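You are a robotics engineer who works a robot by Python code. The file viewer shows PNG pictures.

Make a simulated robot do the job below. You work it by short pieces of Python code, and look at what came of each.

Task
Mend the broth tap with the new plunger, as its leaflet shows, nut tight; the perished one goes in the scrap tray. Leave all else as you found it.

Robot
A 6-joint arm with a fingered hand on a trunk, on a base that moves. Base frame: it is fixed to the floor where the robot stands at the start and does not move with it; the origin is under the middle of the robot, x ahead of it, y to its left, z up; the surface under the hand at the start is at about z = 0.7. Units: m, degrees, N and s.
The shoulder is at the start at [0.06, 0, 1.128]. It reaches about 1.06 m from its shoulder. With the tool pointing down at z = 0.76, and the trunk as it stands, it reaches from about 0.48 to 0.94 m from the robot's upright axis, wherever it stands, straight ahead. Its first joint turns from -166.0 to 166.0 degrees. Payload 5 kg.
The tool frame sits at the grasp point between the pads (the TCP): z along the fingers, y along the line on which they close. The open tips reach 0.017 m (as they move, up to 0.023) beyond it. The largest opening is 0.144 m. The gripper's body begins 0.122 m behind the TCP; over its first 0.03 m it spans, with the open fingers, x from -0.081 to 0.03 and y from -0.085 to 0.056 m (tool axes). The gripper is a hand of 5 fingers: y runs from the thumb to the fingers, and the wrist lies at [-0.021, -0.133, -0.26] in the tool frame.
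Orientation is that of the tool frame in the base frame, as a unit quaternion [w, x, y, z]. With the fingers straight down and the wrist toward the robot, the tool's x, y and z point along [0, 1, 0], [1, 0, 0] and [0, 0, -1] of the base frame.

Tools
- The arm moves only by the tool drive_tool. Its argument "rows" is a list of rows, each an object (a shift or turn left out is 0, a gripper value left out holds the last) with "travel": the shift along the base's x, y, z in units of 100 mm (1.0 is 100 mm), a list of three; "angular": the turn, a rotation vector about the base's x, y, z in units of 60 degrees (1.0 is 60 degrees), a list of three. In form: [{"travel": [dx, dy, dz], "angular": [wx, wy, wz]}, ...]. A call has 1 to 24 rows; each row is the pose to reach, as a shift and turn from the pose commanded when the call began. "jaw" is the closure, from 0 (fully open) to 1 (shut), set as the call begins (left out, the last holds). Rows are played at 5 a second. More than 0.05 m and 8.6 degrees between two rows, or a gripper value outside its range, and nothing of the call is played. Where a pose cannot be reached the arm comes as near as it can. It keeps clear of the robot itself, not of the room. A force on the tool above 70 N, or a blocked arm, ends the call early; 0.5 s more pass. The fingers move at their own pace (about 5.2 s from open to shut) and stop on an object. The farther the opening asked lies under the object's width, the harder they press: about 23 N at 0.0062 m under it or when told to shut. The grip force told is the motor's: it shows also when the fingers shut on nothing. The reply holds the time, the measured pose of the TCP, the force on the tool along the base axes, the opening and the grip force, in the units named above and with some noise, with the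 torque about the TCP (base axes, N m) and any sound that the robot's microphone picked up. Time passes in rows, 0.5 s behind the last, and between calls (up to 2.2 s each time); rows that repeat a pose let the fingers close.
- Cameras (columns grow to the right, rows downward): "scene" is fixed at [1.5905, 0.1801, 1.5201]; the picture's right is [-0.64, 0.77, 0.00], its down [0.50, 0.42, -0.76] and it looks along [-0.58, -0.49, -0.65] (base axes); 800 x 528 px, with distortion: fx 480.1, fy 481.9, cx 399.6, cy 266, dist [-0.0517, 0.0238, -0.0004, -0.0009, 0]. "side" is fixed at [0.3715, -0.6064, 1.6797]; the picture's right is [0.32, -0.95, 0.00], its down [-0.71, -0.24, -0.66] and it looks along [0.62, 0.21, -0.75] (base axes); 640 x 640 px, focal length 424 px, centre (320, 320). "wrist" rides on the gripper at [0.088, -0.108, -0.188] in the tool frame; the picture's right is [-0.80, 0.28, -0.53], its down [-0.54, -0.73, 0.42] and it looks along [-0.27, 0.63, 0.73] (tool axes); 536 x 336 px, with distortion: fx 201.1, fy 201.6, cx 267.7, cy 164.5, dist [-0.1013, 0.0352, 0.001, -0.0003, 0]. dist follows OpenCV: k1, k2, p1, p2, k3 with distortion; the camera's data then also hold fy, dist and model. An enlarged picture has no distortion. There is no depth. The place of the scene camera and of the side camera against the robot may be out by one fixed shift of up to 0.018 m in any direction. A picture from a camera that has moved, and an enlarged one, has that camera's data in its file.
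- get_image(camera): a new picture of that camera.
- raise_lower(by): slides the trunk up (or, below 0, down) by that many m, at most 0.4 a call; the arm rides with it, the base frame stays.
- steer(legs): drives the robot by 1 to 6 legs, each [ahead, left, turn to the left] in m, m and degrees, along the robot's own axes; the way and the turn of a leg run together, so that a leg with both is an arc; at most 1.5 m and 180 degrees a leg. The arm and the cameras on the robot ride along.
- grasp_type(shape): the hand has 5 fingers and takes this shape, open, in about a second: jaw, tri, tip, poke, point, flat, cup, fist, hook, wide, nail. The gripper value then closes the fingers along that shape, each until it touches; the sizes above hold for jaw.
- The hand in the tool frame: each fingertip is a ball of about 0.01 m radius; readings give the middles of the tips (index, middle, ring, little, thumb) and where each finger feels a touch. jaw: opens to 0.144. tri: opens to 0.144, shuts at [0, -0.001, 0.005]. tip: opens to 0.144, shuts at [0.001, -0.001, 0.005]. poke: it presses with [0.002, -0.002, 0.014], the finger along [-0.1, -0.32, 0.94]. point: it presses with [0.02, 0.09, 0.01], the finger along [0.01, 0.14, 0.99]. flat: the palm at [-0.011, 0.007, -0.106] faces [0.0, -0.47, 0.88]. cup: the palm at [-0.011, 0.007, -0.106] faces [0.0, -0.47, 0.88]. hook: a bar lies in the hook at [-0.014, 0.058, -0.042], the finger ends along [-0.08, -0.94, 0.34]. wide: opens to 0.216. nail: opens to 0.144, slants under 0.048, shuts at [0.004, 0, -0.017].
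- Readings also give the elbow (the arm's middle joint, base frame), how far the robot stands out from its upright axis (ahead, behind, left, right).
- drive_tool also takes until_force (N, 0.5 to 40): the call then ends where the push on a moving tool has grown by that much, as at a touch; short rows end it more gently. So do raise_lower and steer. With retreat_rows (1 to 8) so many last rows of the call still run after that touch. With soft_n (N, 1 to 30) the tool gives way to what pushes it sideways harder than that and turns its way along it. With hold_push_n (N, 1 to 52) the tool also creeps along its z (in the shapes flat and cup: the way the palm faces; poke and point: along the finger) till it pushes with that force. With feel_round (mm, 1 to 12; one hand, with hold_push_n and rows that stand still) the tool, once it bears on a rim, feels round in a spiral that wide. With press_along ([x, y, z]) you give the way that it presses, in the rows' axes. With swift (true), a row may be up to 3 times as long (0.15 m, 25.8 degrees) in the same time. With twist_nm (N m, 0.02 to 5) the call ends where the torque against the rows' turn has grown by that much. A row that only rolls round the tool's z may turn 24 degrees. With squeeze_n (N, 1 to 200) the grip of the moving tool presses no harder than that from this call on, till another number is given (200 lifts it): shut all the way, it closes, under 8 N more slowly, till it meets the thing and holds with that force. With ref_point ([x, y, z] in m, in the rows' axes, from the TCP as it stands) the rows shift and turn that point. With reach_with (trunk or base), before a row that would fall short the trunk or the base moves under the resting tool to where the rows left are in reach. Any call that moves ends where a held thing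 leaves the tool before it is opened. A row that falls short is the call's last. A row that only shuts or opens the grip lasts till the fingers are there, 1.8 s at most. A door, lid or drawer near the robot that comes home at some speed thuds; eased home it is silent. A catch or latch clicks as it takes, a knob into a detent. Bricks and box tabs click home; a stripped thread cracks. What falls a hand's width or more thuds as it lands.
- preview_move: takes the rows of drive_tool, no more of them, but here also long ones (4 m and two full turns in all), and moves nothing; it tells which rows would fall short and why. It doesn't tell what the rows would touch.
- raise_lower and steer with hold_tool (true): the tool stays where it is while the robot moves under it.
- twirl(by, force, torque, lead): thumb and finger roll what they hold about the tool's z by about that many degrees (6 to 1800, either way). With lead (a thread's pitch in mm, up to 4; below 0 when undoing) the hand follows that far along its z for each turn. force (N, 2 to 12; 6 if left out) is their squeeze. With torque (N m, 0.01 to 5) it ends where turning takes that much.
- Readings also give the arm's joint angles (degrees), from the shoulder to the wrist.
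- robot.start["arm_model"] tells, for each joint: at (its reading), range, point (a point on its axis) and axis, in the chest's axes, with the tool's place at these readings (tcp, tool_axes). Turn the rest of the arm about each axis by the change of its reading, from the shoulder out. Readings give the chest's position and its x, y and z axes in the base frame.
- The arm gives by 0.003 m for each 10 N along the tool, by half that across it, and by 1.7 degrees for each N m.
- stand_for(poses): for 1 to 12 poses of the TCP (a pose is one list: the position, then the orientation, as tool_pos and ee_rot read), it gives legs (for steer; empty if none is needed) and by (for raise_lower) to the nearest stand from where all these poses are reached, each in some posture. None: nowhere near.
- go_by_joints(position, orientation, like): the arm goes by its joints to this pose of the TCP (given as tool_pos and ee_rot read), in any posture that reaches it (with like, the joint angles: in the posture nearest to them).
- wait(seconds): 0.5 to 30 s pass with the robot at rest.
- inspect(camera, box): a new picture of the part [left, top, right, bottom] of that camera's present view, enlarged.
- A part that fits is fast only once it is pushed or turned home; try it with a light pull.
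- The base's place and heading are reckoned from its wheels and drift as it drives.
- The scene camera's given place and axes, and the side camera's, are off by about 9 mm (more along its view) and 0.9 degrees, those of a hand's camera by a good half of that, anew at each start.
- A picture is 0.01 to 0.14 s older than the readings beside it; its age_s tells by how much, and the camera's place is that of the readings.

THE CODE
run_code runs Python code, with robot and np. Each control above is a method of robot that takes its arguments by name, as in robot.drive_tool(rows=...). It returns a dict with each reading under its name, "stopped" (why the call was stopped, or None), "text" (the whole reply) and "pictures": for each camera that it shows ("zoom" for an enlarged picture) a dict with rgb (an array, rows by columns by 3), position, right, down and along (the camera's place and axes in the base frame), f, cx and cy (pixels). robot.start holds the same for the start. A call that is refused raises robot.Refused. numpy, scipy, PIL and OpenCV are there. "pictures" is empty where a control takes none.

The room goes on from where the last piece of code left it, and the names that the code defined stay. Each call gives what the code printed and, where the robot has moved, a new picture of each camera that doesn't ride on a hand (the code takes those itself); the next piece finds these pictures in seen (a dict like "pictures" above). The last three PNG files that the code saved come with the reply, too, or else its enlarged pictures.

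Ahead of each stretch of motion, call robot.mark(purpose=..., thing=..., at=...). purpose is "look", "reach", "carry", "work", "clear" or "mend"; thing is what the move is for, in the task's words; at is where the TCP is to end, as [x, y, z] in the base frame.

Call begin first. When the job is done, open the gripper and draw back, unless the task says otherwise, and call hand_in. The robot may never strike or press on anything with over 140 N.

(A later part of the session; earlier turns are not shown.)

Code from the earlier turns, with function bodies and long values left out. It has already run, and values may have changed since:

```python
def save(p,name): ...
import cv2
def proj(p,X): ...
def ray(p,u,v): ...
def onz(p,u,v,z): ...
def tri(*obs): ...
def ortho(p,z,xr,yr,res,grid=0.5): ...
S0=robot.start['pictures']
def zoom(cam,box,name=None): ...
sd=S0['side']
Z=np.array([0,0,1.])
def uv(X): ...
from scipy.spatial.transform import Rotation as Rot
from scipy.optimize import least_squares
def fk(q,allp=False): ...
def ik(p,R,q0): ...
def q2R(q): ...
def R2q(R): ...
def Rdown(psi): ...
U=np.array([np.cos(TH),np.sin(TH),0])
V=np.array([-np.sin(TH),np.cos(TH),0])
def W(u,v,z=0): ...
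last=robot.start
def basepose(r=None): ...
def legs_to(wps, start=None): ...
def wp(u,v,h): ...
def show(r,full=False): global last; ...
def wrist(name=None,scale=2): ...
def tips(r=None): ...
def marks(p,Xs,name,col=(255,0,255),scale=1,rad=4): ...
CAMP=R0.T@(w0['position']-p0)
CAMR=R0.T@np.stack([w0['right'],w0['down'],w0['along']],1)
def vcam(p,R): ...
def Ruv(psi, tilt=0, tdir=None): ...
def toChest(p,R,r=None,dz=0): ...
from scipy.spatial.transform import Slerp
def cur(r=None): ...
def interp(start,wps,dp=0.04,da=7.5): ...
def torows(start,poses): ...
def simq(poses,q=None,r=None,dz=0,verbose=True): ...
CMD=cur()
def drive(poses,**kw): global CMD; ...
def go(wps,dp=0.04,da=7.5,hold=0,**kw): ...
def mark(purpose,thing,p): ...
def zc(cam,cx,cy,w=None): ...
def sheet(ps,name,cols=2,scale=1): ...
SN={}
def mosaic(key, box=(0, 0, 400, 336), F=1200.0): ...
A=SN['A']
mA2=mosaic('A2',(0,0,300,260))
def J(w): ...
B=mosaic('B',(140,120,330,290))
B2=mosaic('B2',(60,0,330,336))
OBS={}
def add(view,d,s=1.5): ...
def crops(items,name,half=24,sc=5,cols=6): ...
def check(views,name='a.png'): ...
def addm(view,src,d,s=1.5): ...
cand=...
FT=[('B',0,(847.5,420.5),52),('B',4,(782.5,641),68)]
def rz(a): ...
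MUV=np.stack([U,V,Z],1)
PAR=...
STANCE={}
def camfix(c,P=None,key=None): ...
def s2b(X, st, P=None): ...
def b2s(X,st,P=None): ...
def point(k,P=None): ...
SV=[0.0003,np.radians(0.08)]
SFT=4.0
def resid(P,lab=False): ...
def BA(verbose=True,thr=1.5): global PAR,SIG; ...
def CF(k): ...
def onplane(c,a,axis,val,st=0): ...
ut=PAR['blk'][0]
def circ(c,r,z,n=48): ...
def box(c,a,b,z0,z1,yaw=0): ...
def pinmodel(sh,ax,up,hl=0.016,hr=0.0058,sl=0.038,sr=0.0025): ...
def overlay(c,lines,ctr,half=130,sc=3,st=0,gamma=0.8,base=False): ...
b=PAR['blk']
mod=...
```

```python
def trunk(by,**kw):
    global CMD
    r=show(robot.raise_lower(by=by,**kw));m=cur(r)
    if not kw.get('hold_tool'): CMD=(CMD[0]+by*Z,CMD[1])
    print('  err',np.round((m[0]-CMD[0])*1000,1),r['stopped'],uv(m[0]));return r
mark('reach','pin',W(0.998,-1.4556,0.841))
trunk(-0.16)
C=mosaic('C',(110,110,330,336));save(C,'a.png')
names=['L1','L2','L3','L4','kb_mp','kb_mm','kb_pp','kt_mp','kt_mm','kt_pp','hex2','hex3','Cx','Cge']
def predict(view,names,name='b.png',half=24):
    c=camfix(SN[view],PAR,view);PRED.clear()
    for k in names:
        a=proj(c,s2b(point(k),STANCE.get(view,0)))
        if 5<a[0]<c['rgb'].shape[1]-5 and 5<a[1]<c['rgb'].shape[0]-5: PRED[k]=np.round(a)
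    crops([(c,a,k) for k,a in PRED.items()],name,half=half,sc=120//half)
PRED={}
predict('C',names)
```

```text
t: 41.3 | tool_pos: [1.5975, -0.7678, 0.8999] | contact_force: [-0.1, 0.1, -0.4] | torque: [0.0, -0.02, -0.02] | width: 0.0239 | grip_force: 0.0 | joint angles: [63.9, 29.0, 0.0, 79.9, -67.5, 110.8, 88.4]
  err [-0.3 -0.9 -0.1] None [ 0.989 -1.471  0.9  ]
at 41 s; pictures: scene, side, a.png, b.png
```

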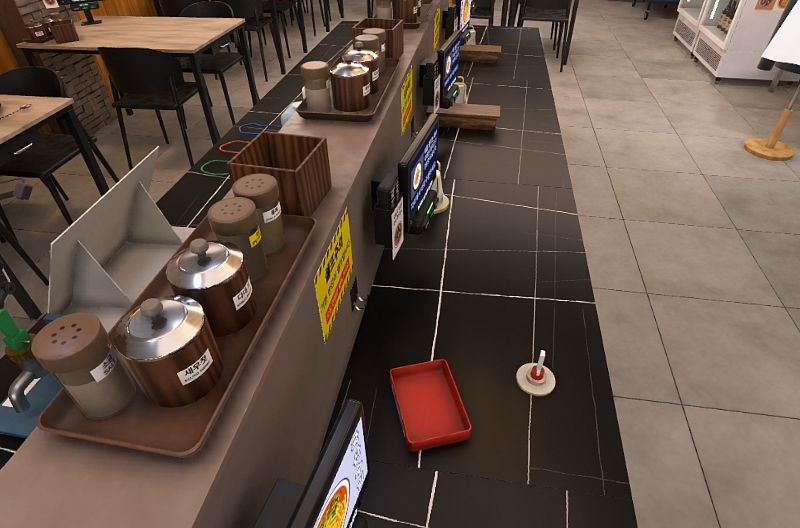

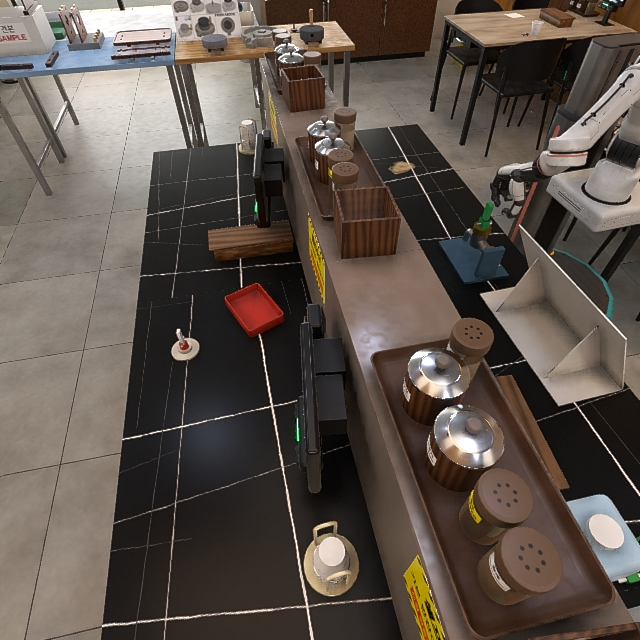

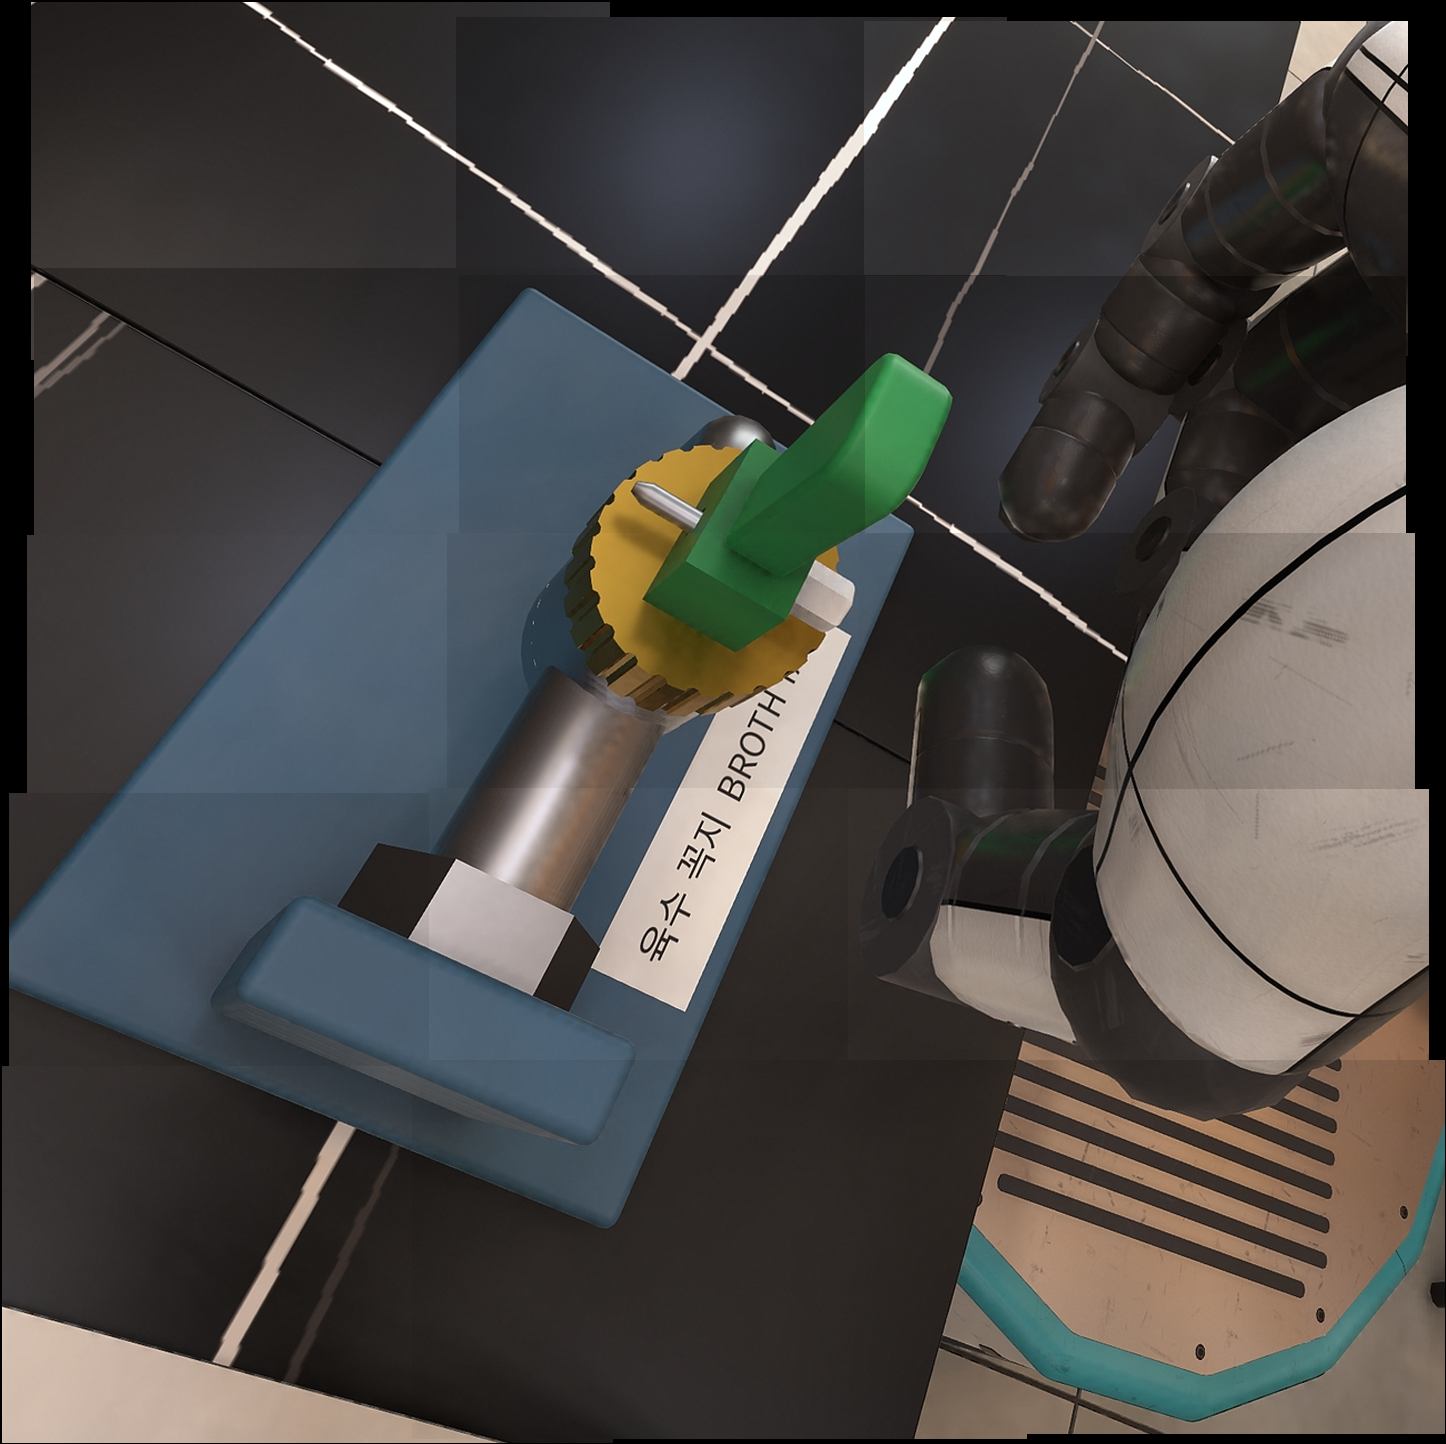

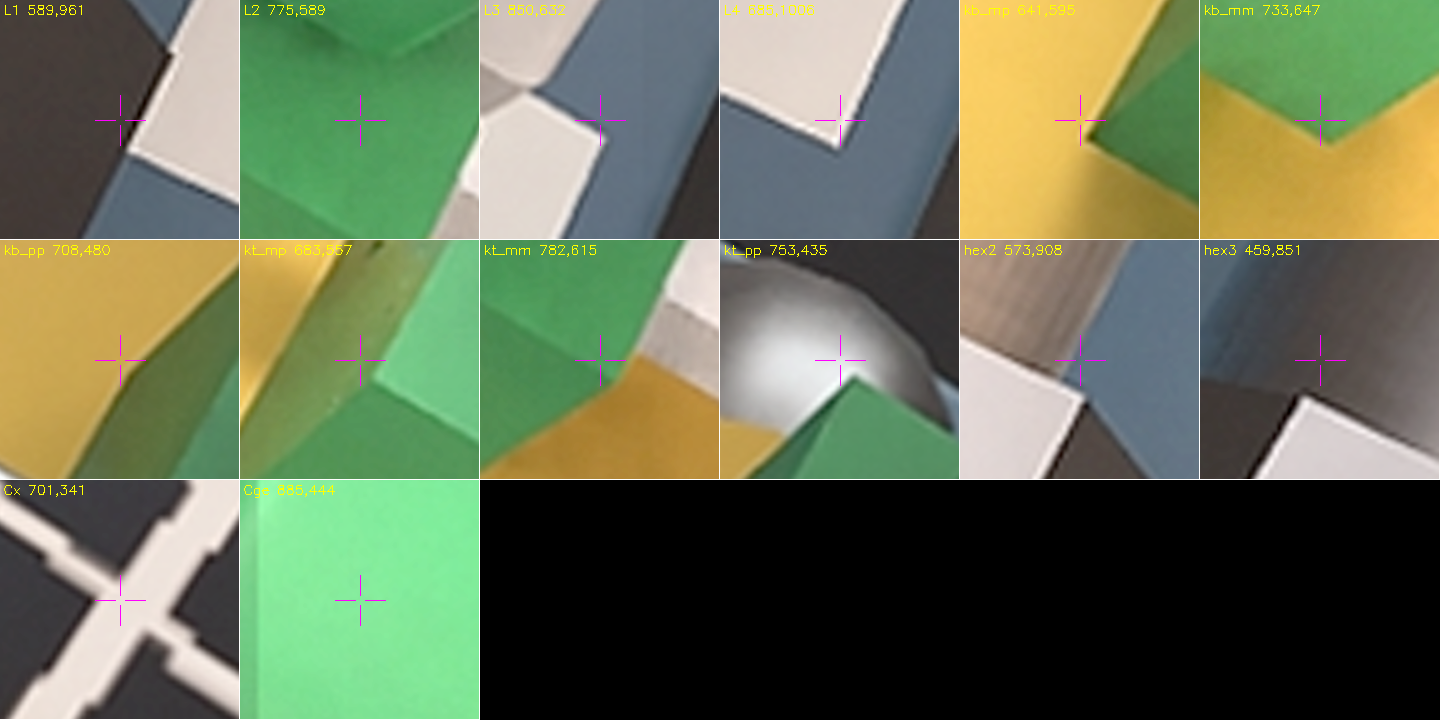

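```python
def pick(view,d,s=1.0,half=24):
    sc_=120//half
    add(view,{k:(PRED[k][0]+(a[0]%240-120)/sc_,PRED[k][1]+(a[1]%240-120)/sc_)+tuple(a[2:]) for k,a in d.items()},s)
pick('C',{'L3':(606,137),'L4':(839,150),'kb_mp':(1086,139),'kb_mm':(1332,146),'kt_mp':(373,380),'kt_mm':(619,383,1.5),'kt_pp':(854,374),'hex2':(1087,398),'hex3':(1302,394),'Cx':(133,605,1.5)})
add('C',{'seam#1':(380,465,2),'edge#1':(916,1435,2)})
BA()
b=PAR['blk'];ut=b[0]
print('tip',b2s(tri((CF('C'),633,488),(CF('A'),1114,526.5))[0],0),onplane(CF('C'),(633,488),0,ut))
ZP=b[5]+0.011
mod=box(b[:2],b[3],b[4],b[5],b[6],b[2])+[circ(b,0.0275,b[5]-0.001),circ(b,0.0275,b[5]-0.019)]+pinmodel([b[0],b[1]-b[4],ZP],[0,1,0],Z,hl=0.014,sl=0.037)+box(b[:2],0.013,0.007,b[6],b[6]+0.052)
sheet([overlay(CF('A'),mod,[b[0],b[1],0.86]),overlay(CF('C'),mod,[b[0],b[1],0.86],195,2)],'a.png')
sc=S0['scene']
refS=zc('side',485,225);refC=zc('scene',30,335);sheet([refS,refC],'b.png')
print(last['fingertips'])
```

```text
cost 10.873734029667101
mp [ 0.0077 -0.0035  0.0025] +- [0.0007 0.0009 0.0022]
mr [ 0.0002  0.0032 -0.006 ] +- [0.0029 0.0025 0.0043]
zc [0.7] +- [0.002]
cn [ 0.2678 -1.6209 -1.0696  1.0355] +- [0.3111 0.0007 0.0023 0.0011]
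lab [ 0.9974 -1.4888  0.717   0.2457  0.0604  0.0151] +- [0.0007 0.0006 0.0017 0.3292 0.0003 0.0002]
blk [ 0.9974 -1.4304  0.0373  0.0152  0.0112  0.8474  0.8744] +- [0.0009 0.0007 0.4191 0.0001 0.0001 0.0014 0.0013]
p_hex2 [ 0.931  -1.4437  0.815 ] +- [0.001  0.0007 0.0015]
p_hex3 [ 0.9315 -1.4176  0.8116] +- [0.0012 0.0008 0.0053]
  res mp [ 1.9 -0.9  0.6]
tip [ 0.99670439 -1.40481753  0.85894423] [ 0.99743927 -1.40493133  0.85735429]
[[0.0051, 0.0218, -0.0163], [-0.0124, -0.0051, -0.0669], [-0.0358, -0.0103, -0.0777], [-0.0506, -0.0122, -0.0886], [0.0025, -0.0233, -0.0175]]
at 41 s; pictures: a.png, b.png
```

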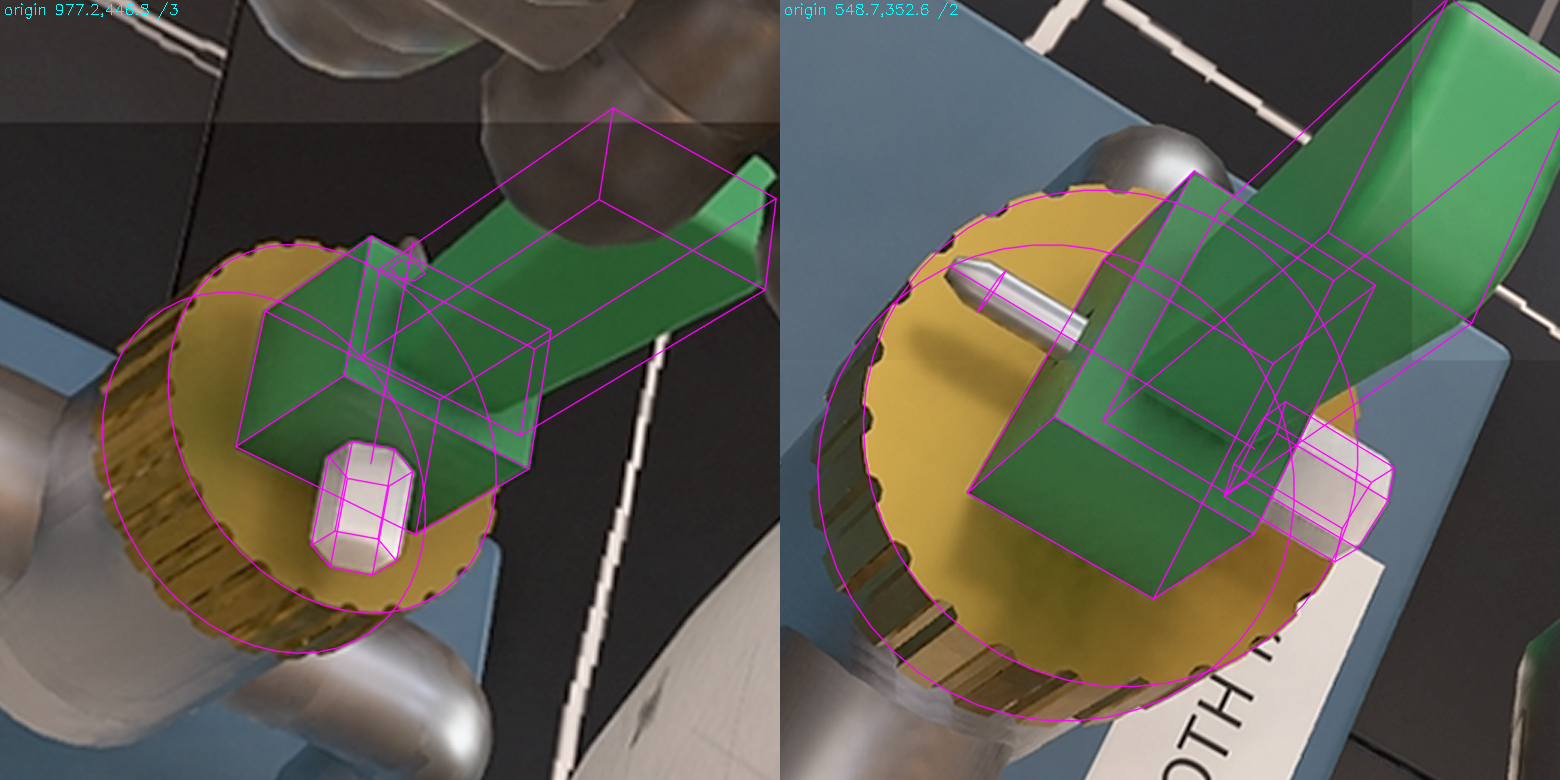

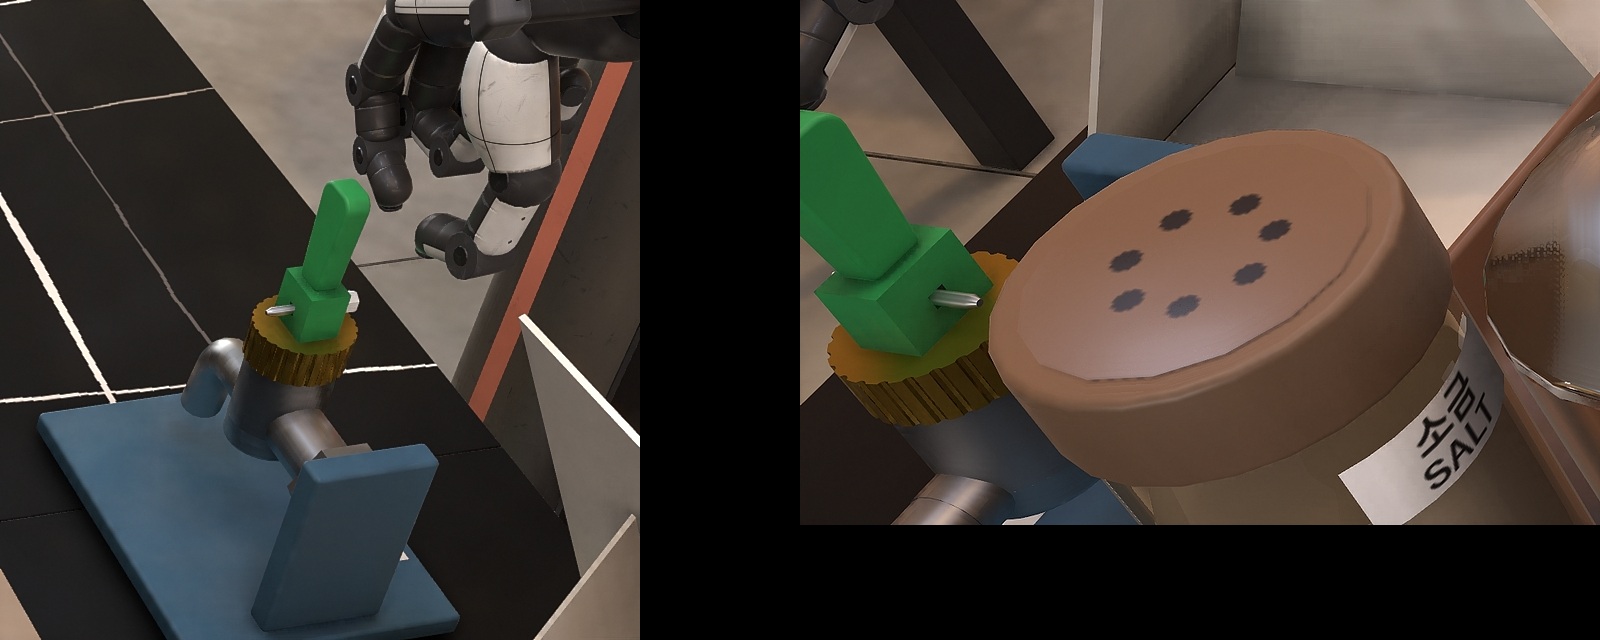

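```python
def mid(r=None): f=np.array((r or last)['fingertips']);return (f[0]+f[4])/2
Rp=Ruv(-2.5);gp=W(0.9974,-1.4526,0.8596)-Rp@mid()
mark('reach','pin',gp)
go([(gp+W(0,-0.002,0.02),Rp,0.015),(gp,Rp,0.005)],jaw=J(0.018))
print(last['fingertips'],[uv(t) for t in tips()[[0,4]]])
def near(key,name='a.png',box=(195,150,300,255),scale=1.5):
    c=mosaic(key,box)
    if name: sheet([c],name,1,scale)
    return c
def fixed(name='b.png'):
    s=zc('side',487,222);c=zc('scene',30,330)
    sheet([cv2.resize(s['rgb'][140:460,160:520],None,fx=2,fy=2,interpolation=cv2.INTER_CUBIC),cv2.resize(c['rgb'][170:490,:300],None,fx=2,fy=2,interpolation=cv2.INTER_CUBIC)],name);return s,c
near('D');fD=fixed()
```

```text
t: 43.3 | tool_pos: [1.5992, -0.7518, 0.8429] | contact_force: [0.1, 0.0, -0.5] | torque: [0.02, 0.0, -0.01] | width: 0.0175 | grip_force: 0.0 | joint angles: [65.4, 34.1, 0.0, 80.5, -64.4, 105.1, 95.2] | joints allow a turn about the tool's z of: [110.0, -90.0]
  err [ 1.4 -0.6  0.2] 0.28 uv [ 0.999 -1.458  0.843]
[[0.0038, 0.0204, -0.0163], [-0.012, -0.0064, -0.0668], [-0.035, -0.01, -0.0775], [-0.052, -0.0116, -0.0879], [0.0024, -0.0194, -0.019]] [array([ 1.019, -1.455,  0.859]), array([ 0.98 , -1.454,  0.862])]
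at 43 s; pictures: scene, side, a.png, b.png
```

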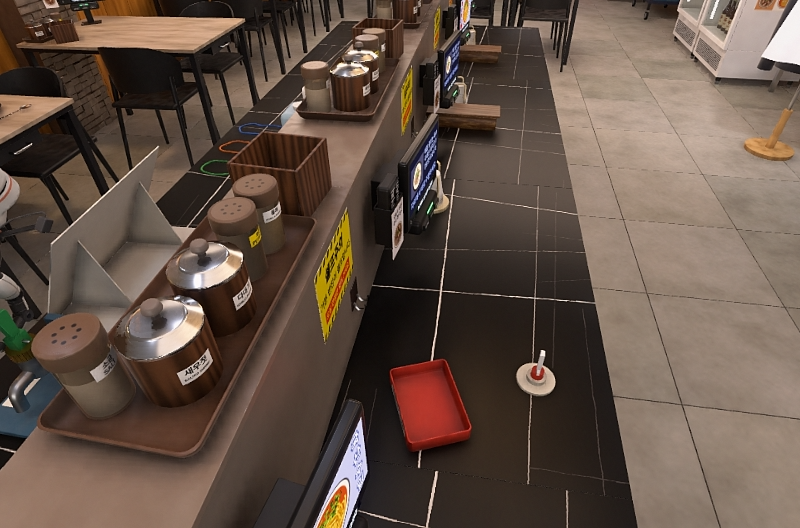

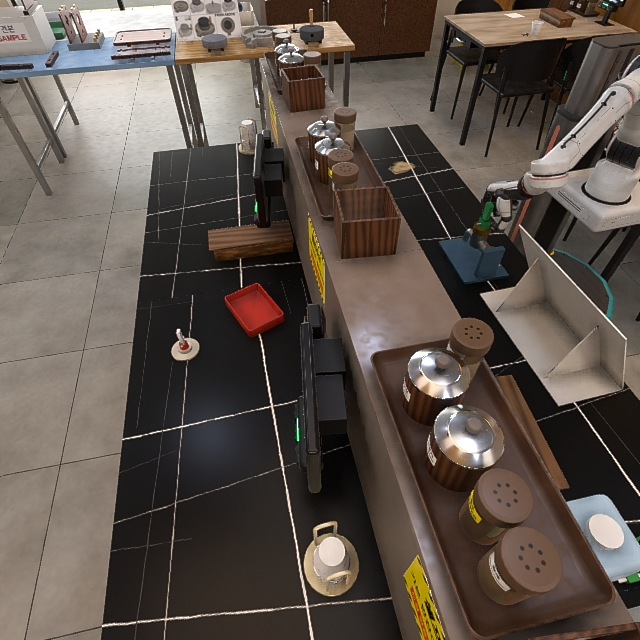

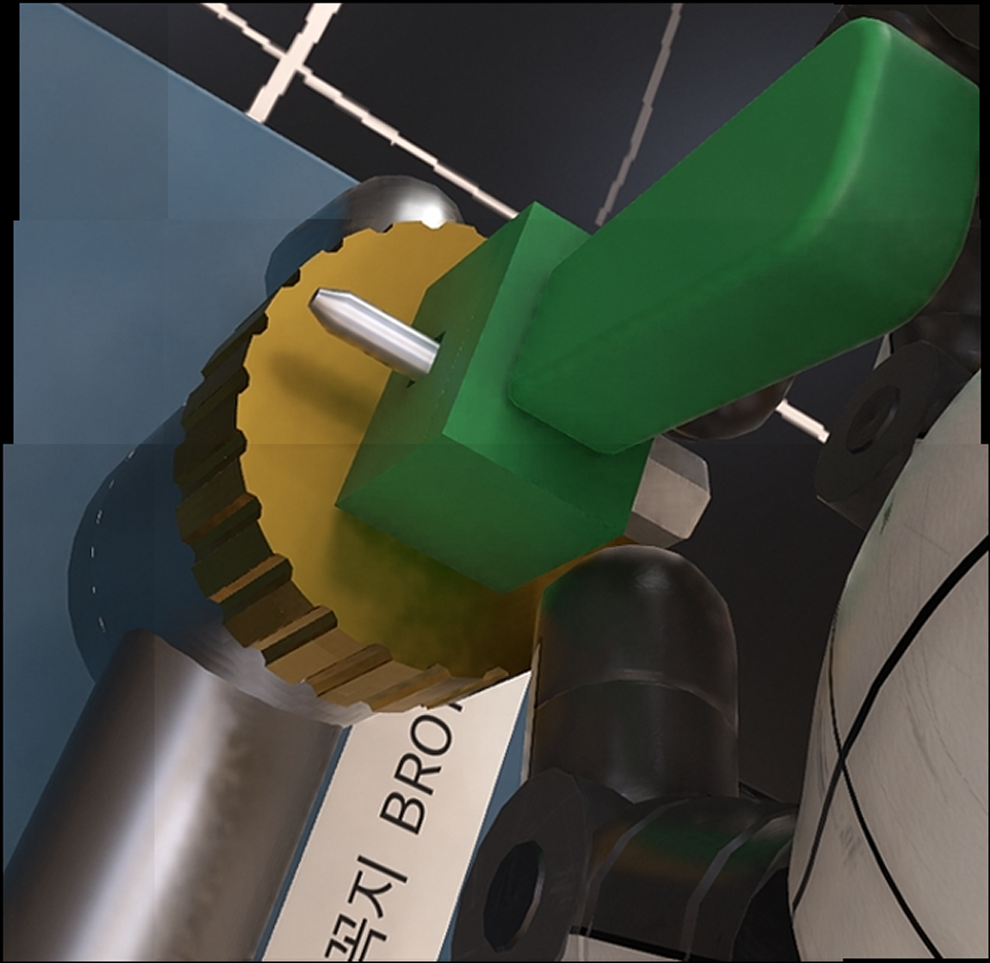

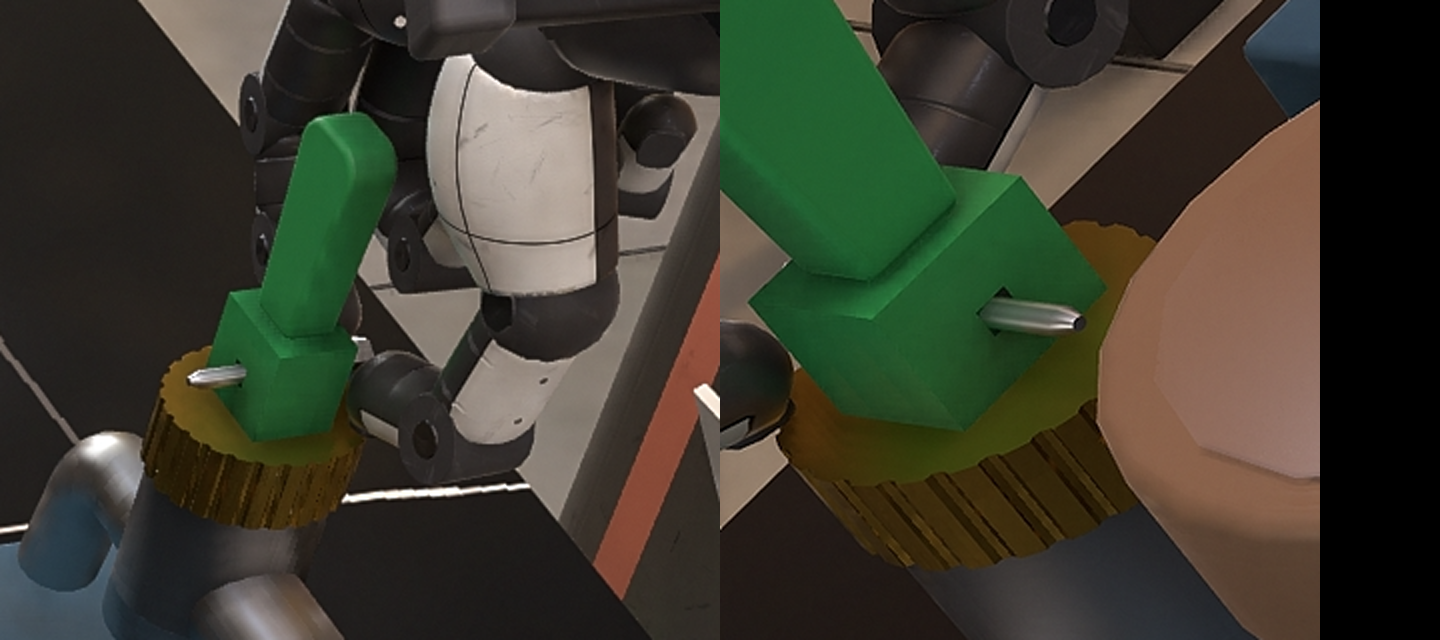

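```python
def addv(view,d,scale=1.5,s=1.2): add(view,{k:((a[0]+.5)/scale-.5,(a[1]+.5)/scale-.5) for k,a in d.items()},s)
addv('D',{'kb_mp':(334,504),'kt_mp':(442,435),'kt_pp':(534,201),'kb_mm':(501,595),'kb_pp':(428,288),'Cx':(289,65)})
FT.append(('D',4,(636/1.5,647/1.5),68))
BA()
def toolfix(k):
    t=SN[k]['tool'];c=SN[k];M=np.stack([c['right'],c['down'],c['along']],1)
    R=Rot.from_matrix(M@CAMR.T).as_matrix();p=c['position']-R@CAMP
    d=PAR.get('v_'+k,np.zeros(6));Rd=Rot.from_rotvec(d[3:]).as_matrix()
    return t[0]+d[:3]+Rd@(p-t[0]),Rd@R
cs=[];rs=[]
for k in 'ABCD':
    c=SN[k];p,R=c['tool'];cs.append(R.T@(c['position']-p));rs.append(R.T@np.stack([c['right'],c['down'],c['along']],1));print(k,cs[-1],np.round(PAR['v_'+k]*1000,2))
CAMP=np.mean(cs+[CAMP],0);CAMR=Rot.from_matrix(rs+[CAMR]).mean().as_matrix()
b=PAR['blk'];ZP=b[5]+0.011
p,R=toolfix('D');print('head end in tool',R.T@(W(b[0],b[1]-b[4]-0.014,ZP)-p),uv(p))
```

```text
cost 17.687805166931554
mp [ 0.008  -0.0031  0.0035] +- [0.0006 0.0008 0.002 ]
mr [-0.0002  0.0045 -0.004 ] +- [0.0026 0.0021 0.0038]
zc [0.701] +- [0.0017]
cn [ 0.1332 -1.6209 -1.071   1.0363] +- [0.2699 0.0006 0.0018 0.0009]
lab [ 0.998  -1.4891  0.7181  0.104   0.0602  0.0151] +- [0.0006 0.0005 0.0014 0.2899 0.0003 0.0002]
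blk [ 0.9981 -1.431  -0.1127  0.0151  0.0111  0.8482  0.8749] +- [0.0008 0.0006 0.3437 0.0001 0.0001 0.0012 0.0012]
p_hex2 [ 0.9319 -1.4442  0.8158] +- [0.0008 0.0006 0.0013]
p_hex3 [ 0.9323 -1.4181  0.8139] +- [0.0011 0.0007 0.0052]
  res mp [ 2.  -0.8  0.9]
  res vtC [2.5 2.  0.3]
A [ 0.08764493 -0.10910912 -0.18680518] [ 0.01  0.03 -0.02 -0.4   0.52 -0.85]
B [ 0.08864218 -0.10864006 -0.18729846] [-0.13 -0.17  0.06 -1.16  0.65  0.17]
C [ 0.08821276 -0.10800689 -0.18829942] [ 0.75  0.59  0.09  0.24 -0.44  0.1 ]
D [ 0.08859999 -0.10726993 -0.18556259] [-0.43 -0.32 -0.14  0.27 -0.63  0.44]
head end in tool [ 0.00124966 -0.00129191 -0.01781389] [ 0.999 -1.457  0.841]
at 43 s; pictures: none, as the robot has not moved
```

```python
SV[0]=0.0006
gp=CMD[0]+W(-0.0011,0.0013,0.0007)
go([(gp,Rp)],hold=6,jaw=1.0,squeeze_n=14)
print(last['text'])
near('E');fE=fixed()
```

```text
t: 45.2 | tool_pos: [1.5982, -0.7515, 0.8431] | contact_force: [0.3, 0.1, -0.1] | mean force: [0.2, 0.23, -0.06] | torque: [-0.01, 0.01, -0.01] | width: 0.0065 | grip_force: 14.4 | touch: [[0.0045, 0.0045, -0.0146], -, -, -, [0.0039, -0.0059, -0.0161]] | joint angles: [65.3, 34.4, 0.0, 79.9, -64.5, 105.5, 94.9] | joints allow a turn about the tool's z of: [110.0, -90.0]
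  err [ 2.  -0.9 -0.3] 0.28 uv [ 0.998 -1.457  0.843]
t: 45.2
tool_pos: [1.5982, -0.7515, 0.8431]
ee_rot: [0.001, 0.514, 0.858, 0.0]
contact_force: [0.3, 0.1, -0.1]
mean force: [0.2, 0.23, -0.06]
torque: [-0.01, 0.01, -0.01]
width: 0.0065
grip_force: 14.4
shape: nail
fingertips: [[0.0045, 0.0125, -0.016], [-0.0124, -0.0045, -0.0822], [-0.0359, -0.0073, -0.0912], [-0.0514, -0.0081, -0.0988], [0.0028, -0.0142, -0.0184]]
touch: [[0.0045, 0.0045, -0.0146], -, -, -, [0.0039, -0.0059, -0.0161]]
joint angles: [65.3, 34.4, 0.0, 79.9, -64.5, 105.5, 94.9]
elbow: [1.8216, -1.0351, 1.2365]
joints allow a turn about the tool's z of: [110.0, -90.0]
trunk travel left (down, up): [-0.377, 0.213]
robot x, y, heading: [2.0736, -1.1268, -145.9]
stands out: [0.375, 0.319, 0.319, 0.692]
chest position: [2.0699, -1.1222, 0.9677]
chest axes: [[-0.8285, -0.56, -0.0002], [0.56, -0.8285, 0.0013], [-0.0009, 0.0009, 1.0]]
at 45 s; pictures: scene, side, a.png, b.png
```

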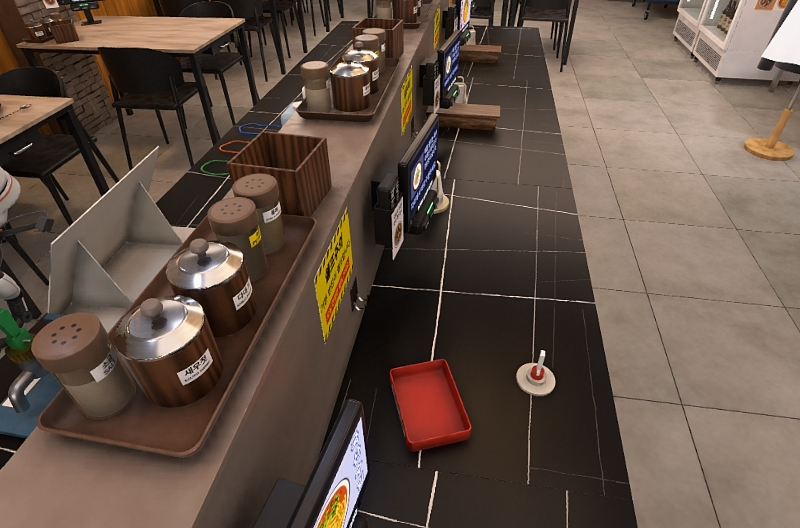

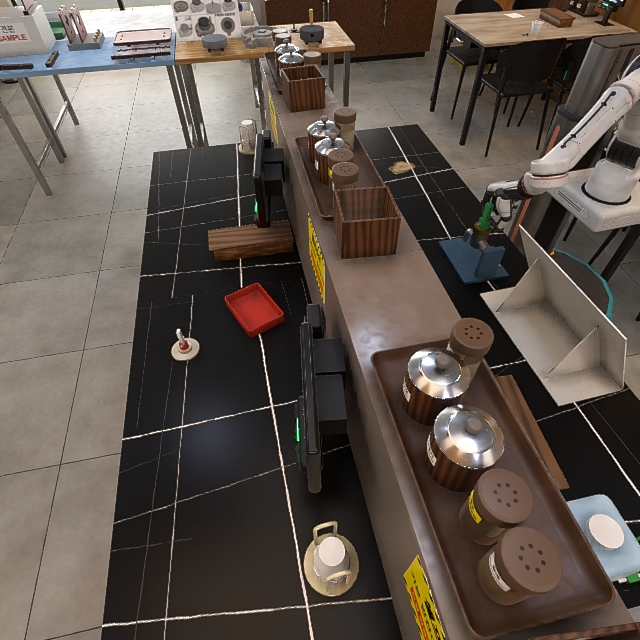

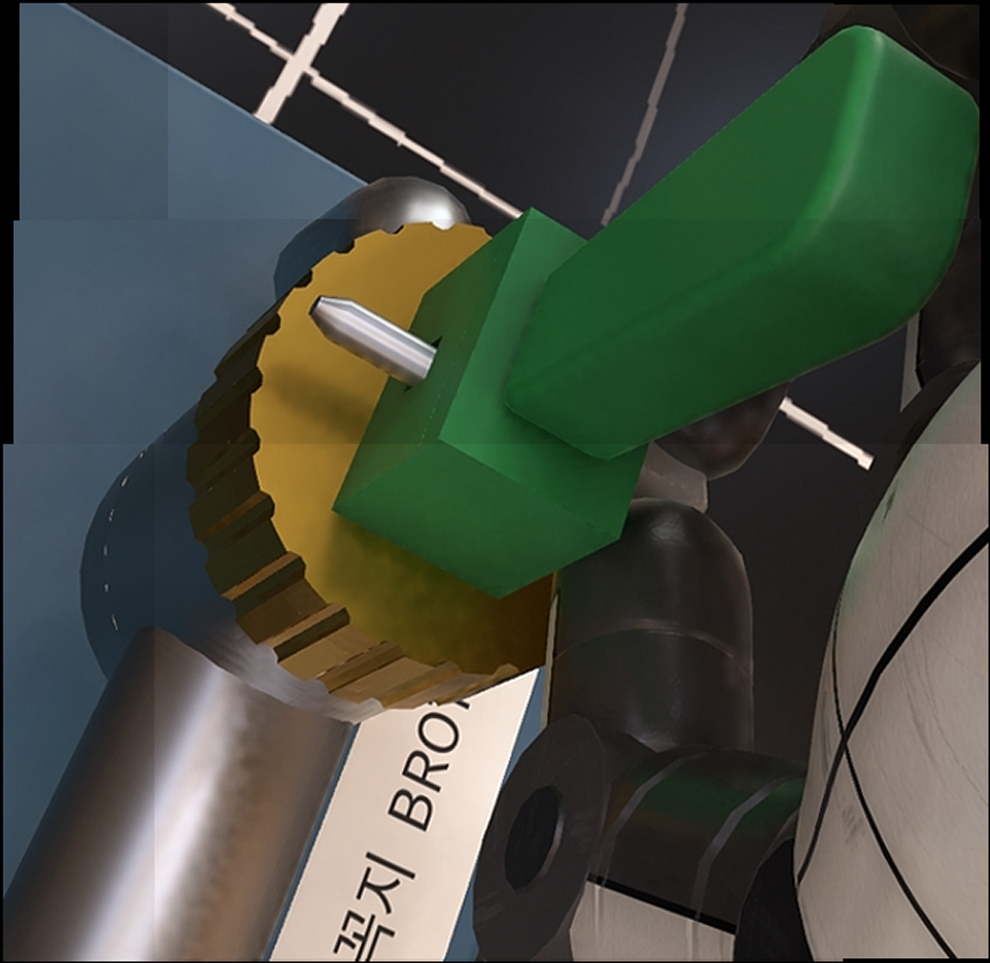

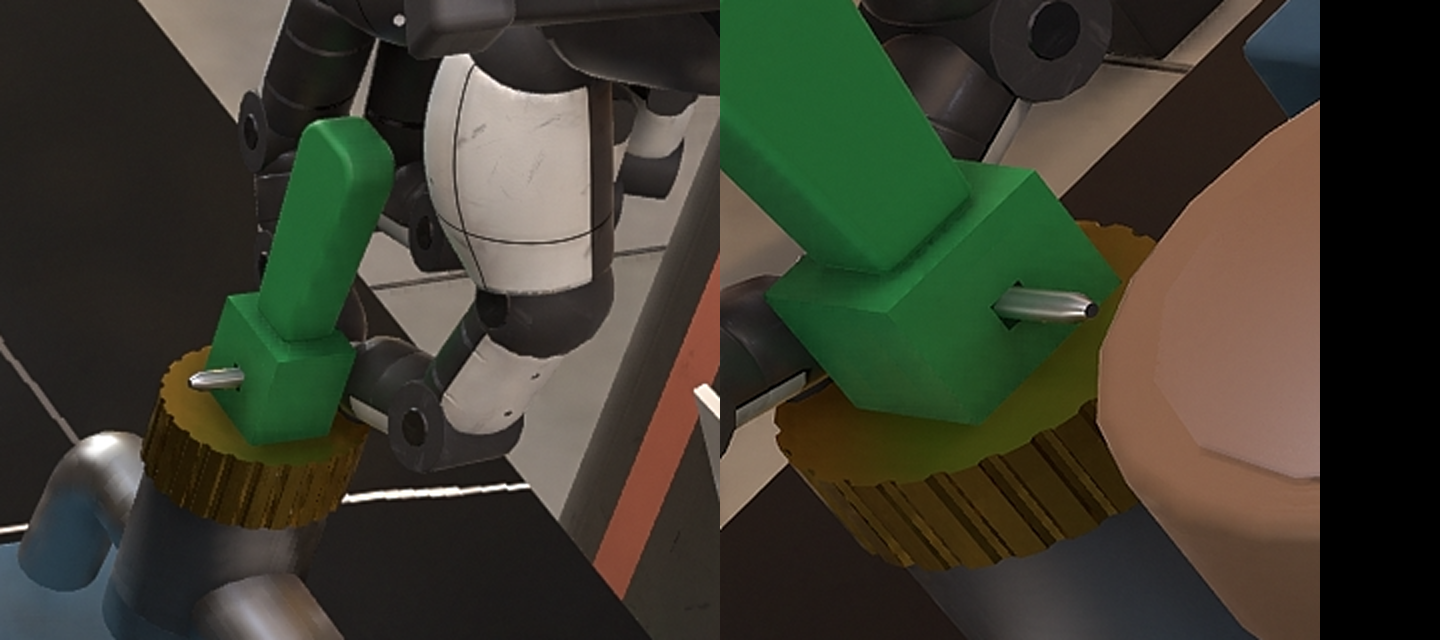

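```python
GP_PIN=CMD
t=CMD[0]+W(0,-0.052,0)
mark('work','pin',t)
go([(CMD[0]+W(0,-0.008,0),Rp,0.002),(t,Rp,0.005)],until_force=16)
near('F');fF=fixed()
```

```text
t: 48.3 | tool_pos: [1.6221, -0.7977, 0.8434] | contact_force: [0.2, -0.3, 0.8] | torque: [0.03, -0.02, -0.01] | width: 0.0065 | grip_force: 14.2 | touch: [[0.0046, 0.0053, -0.0152], -, -, -, [0.0045, -0.0059, -0.016]] | joint angles: [62.8, 27.3, 0.0, 91.0, -62.3, 102.3, 100.3] | joints allow a turn about the tool's z of: [110.0, -90.0]
  err [-0.4 -2.2  0. ] 0.28 uv [ 0.995 -1.509  0.843]
at 48 s; pictures: scene, side, a.png, b.png
```

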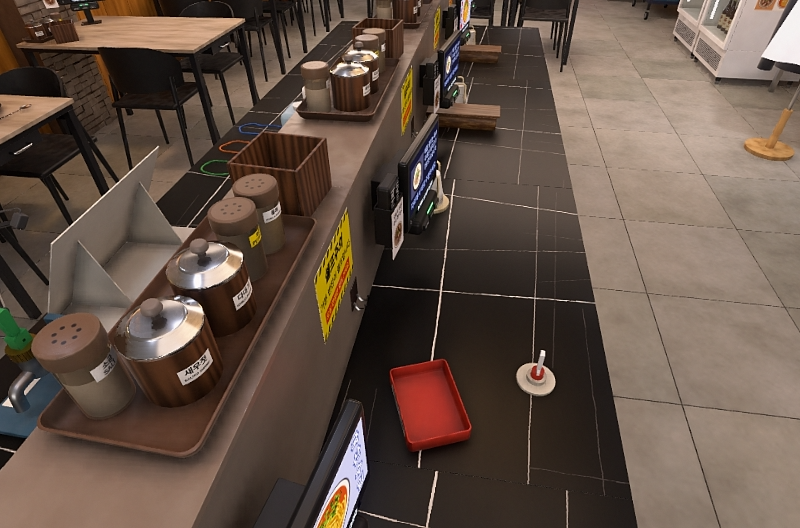

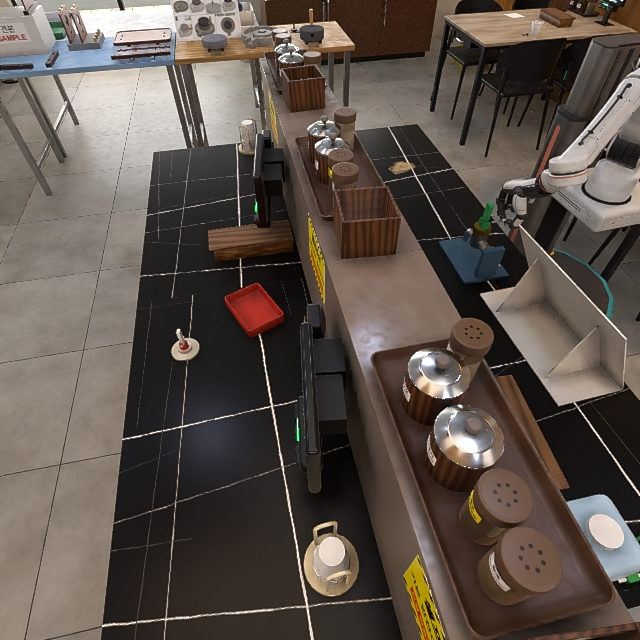

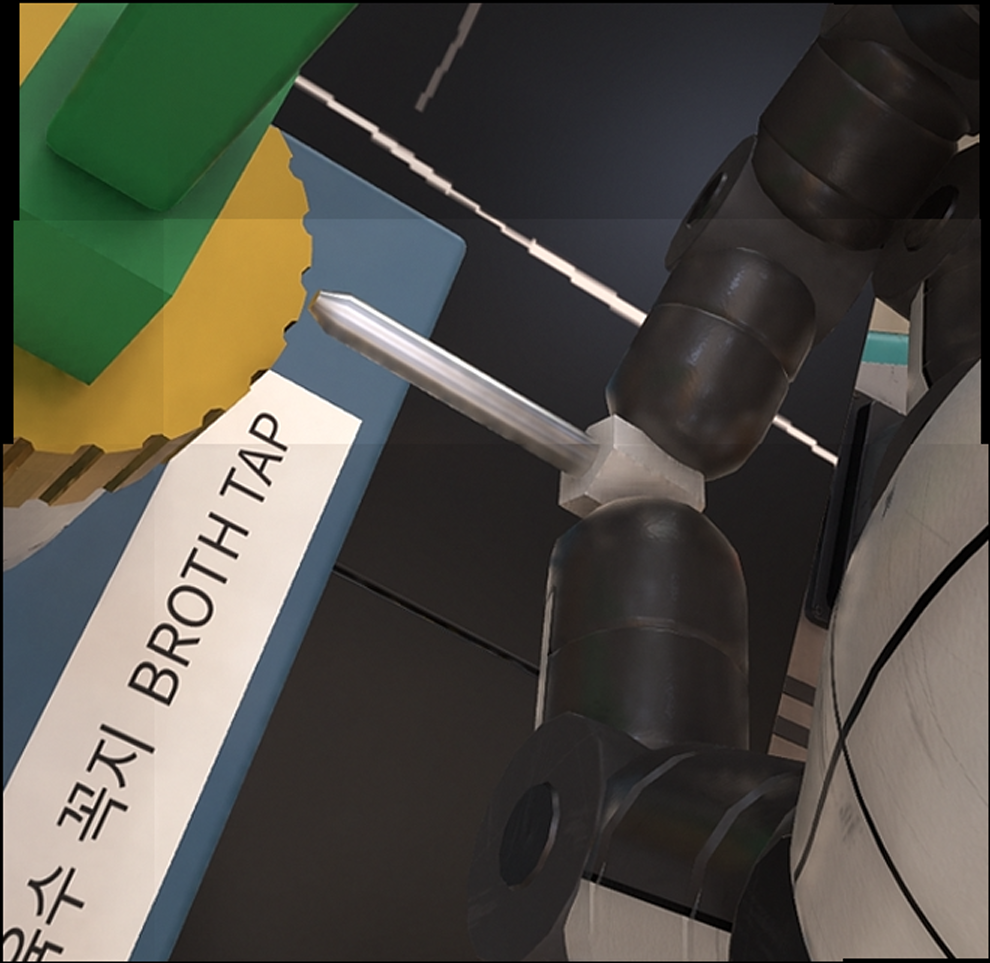

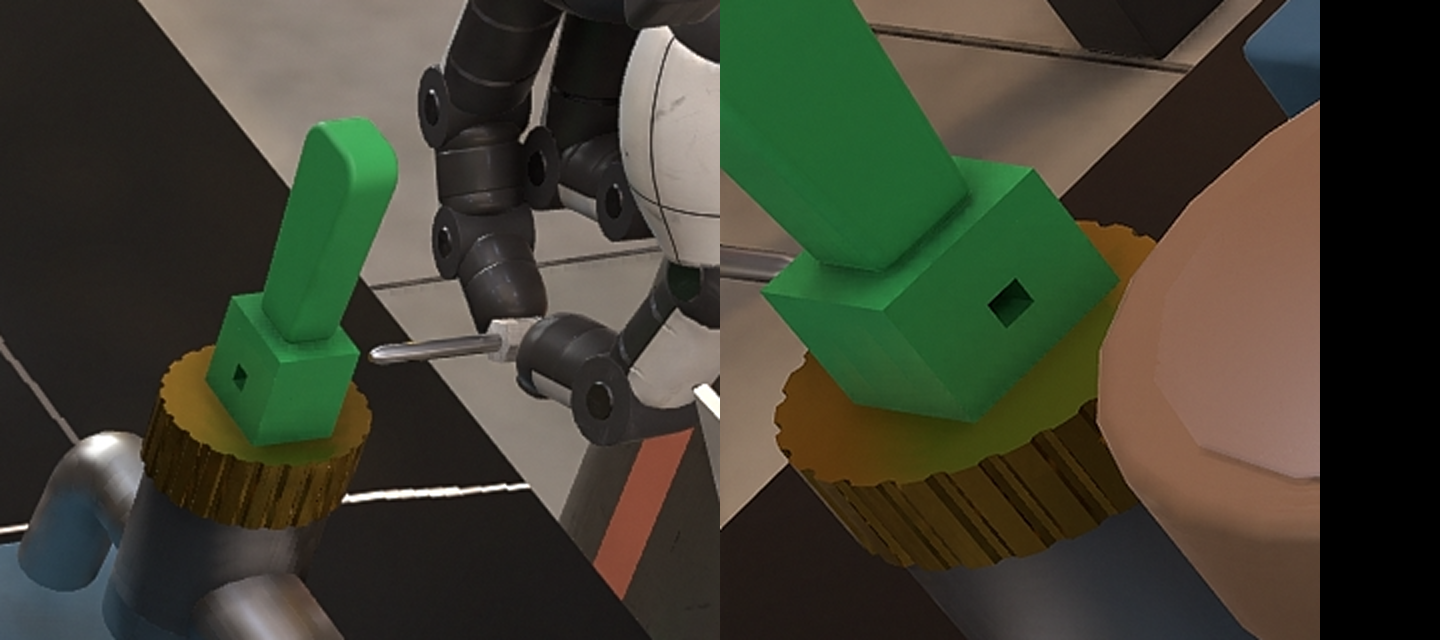

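```python
from scipy.interpolate import splprep,splev
def smooth(start,wps,dp=0.035,da=7.0,rad=0.04,ease=True):
    # polyline with rounded corners, eased at both ends
    P=[start[0]]+[w[0] for w in wps];Rs=[start[1]]+[w[1] for w in wps]
    pts=[];ss=[]
    for i in range(len(P)-1):
        for s in np.linspace(0,1,60,endpoint=(i==len(P)-2)): pts.append(P[i]+(P[i+1]-P[i])*s);ss.append(i+s)
    pts=np.array(pts);ss=np.array(ss)
    for i in range(1,len(P)-1):
        l0=np.linalg.norm(P[i]-P[i-1])+1e-9;l1=np.linalg.norm(P[i+1]-P[i])+1e-9;a=min(rad/l0,.5);b_=min(rad/l1,.5)
        A_=P[i]+(P[i-1]-P[i])*a;B_=P[i]+(P[i+1]-P[i])*b_;m=(ss>=i-a)&(ss<=i+b_)
        t=np.where(ss[m]<i,0.5*(ss[m]-(i-a))/a,0.5+0.5*(ss[m]-i)/b_)[:,None];pts[m]=(1-t)**2*A_+2*t*(1-t)*P[i]+t*t*B_
    sl=Slerp(np.arange(len(P)),Rot.from_matrix(Rs));rr=sl(ss)
    c=np.maximum(np.linalg.norm(np.diff(pts,axis=0),axis=1)/dp,np.degrees((rr[1:]*rr[:-1].inv()).magnitude())/da);c=np.r_[0,np.cumsum(c+1e-9)]
    n=max(1,int(np.ceil(c[-1])))
    while True:
        w=np.ones(n)
        if ease and n>=3:
            w[0]=w[-1]=0.35
            if n>=5: w[1]=w[-2]=0.7
        if w.sum()>=c[-1]: break
        n+=1
    s=np.clip(np.interp(np.cumsum(w)/w.sum()*c[-1],c,ss),0,len(P)-1)
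    return [(np.array([np.interp(x,ss,pts[:,k]) for k in range(3)]),sl(x).as_matrix()) for x in s]
def plan(wps,**kw):
    ps=smooth(CMD,wps,**kw);Q,E=simq(ps,verbose=False)
    print(len(ps),'rows; max dq',np.round(np.abs(np.diff(np.vstack([last['joint angles'],Q]),axis=0)).max(0)),'end',np.round(Q[-1]),'min|j6|',np.round(np.abs(Q[:,5]).min()),'err',E.max().round(4))
    assert E.max()<0.01
    return ps
PINREST=W(1.26,-1.52,0.6955)
mark('carry','pin',PINREST)
drive(plan([(W(1.24,-1.52,0.83),Rp),(PINREST+0.014*Z,Rp)],rad=0.08))
go([(PINREST-0.005*Z,Rp,0.002)],until_force=2)
near('G');sheet([zc('side',*proj(sd,PINREST+0.03*Z))],'b.png',1,1.5)
```

```text
12 rows; max dq [4. 3. 0. 4. 1. 5. 4.] end [ 90.  27.   0. 114. -65.  64. 113.] min|j6| 64.0 err 0.0
t: 51.6 | tool_pos: [1.8543, -0.6731, 0.7096] | contact_force: [-0.1, 0.8, 0.0] | torque: [-0.02, -0.01, -0.05] | width: 0.0065 | grip_force: 13.9 | touch: [[0.0047, 0.0052, -0.0152], -, -, -, [0.0046, -0.006, -0.0157]] | joint angles: [89.7, 27.2, 0.0, 113.7, -64.5, 64.0, 112.4] | joints allow a turn about the tool's z of: [130.0, -60.0]
  err [-1.6  0.3  0.1] 0.28 uv [ 1.259 -1.519  0.71 ]
t: 54.1 | tool_pos: [1.8546, -0.6739, 0.6946] | contact_force: [-0.7, -0.2, 0.9] | torque: [-0.02, -0.03, 0.0] | width: 0.0066 | grip_force: 14.1 | touch: [[0.0055, 0.0053, -0.0144], -, -, -, [0.0036, -0.006, -0.0161]] | joint angles: [89.7, 28.9, 0.0, 113.8, -65.1, 62.4, 114.5] | joints allow a turn about the tool's z of: [130.0, -60.0] | stopped in row 10: the force on the tool changed by as much as was asked; the commanded pose now lies on the row's line, as far along as the tool got
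  cmd reset; stopped: stopped in row 10: the force on the tool changed by as much as was asked; the commanded pose now lies on the row's line, as far along as the tool got err 0.0043 0.3 uv [ 1.259 -1.52   0.695]
at 54 s; pictures: scene, side, a.png, b.png
```

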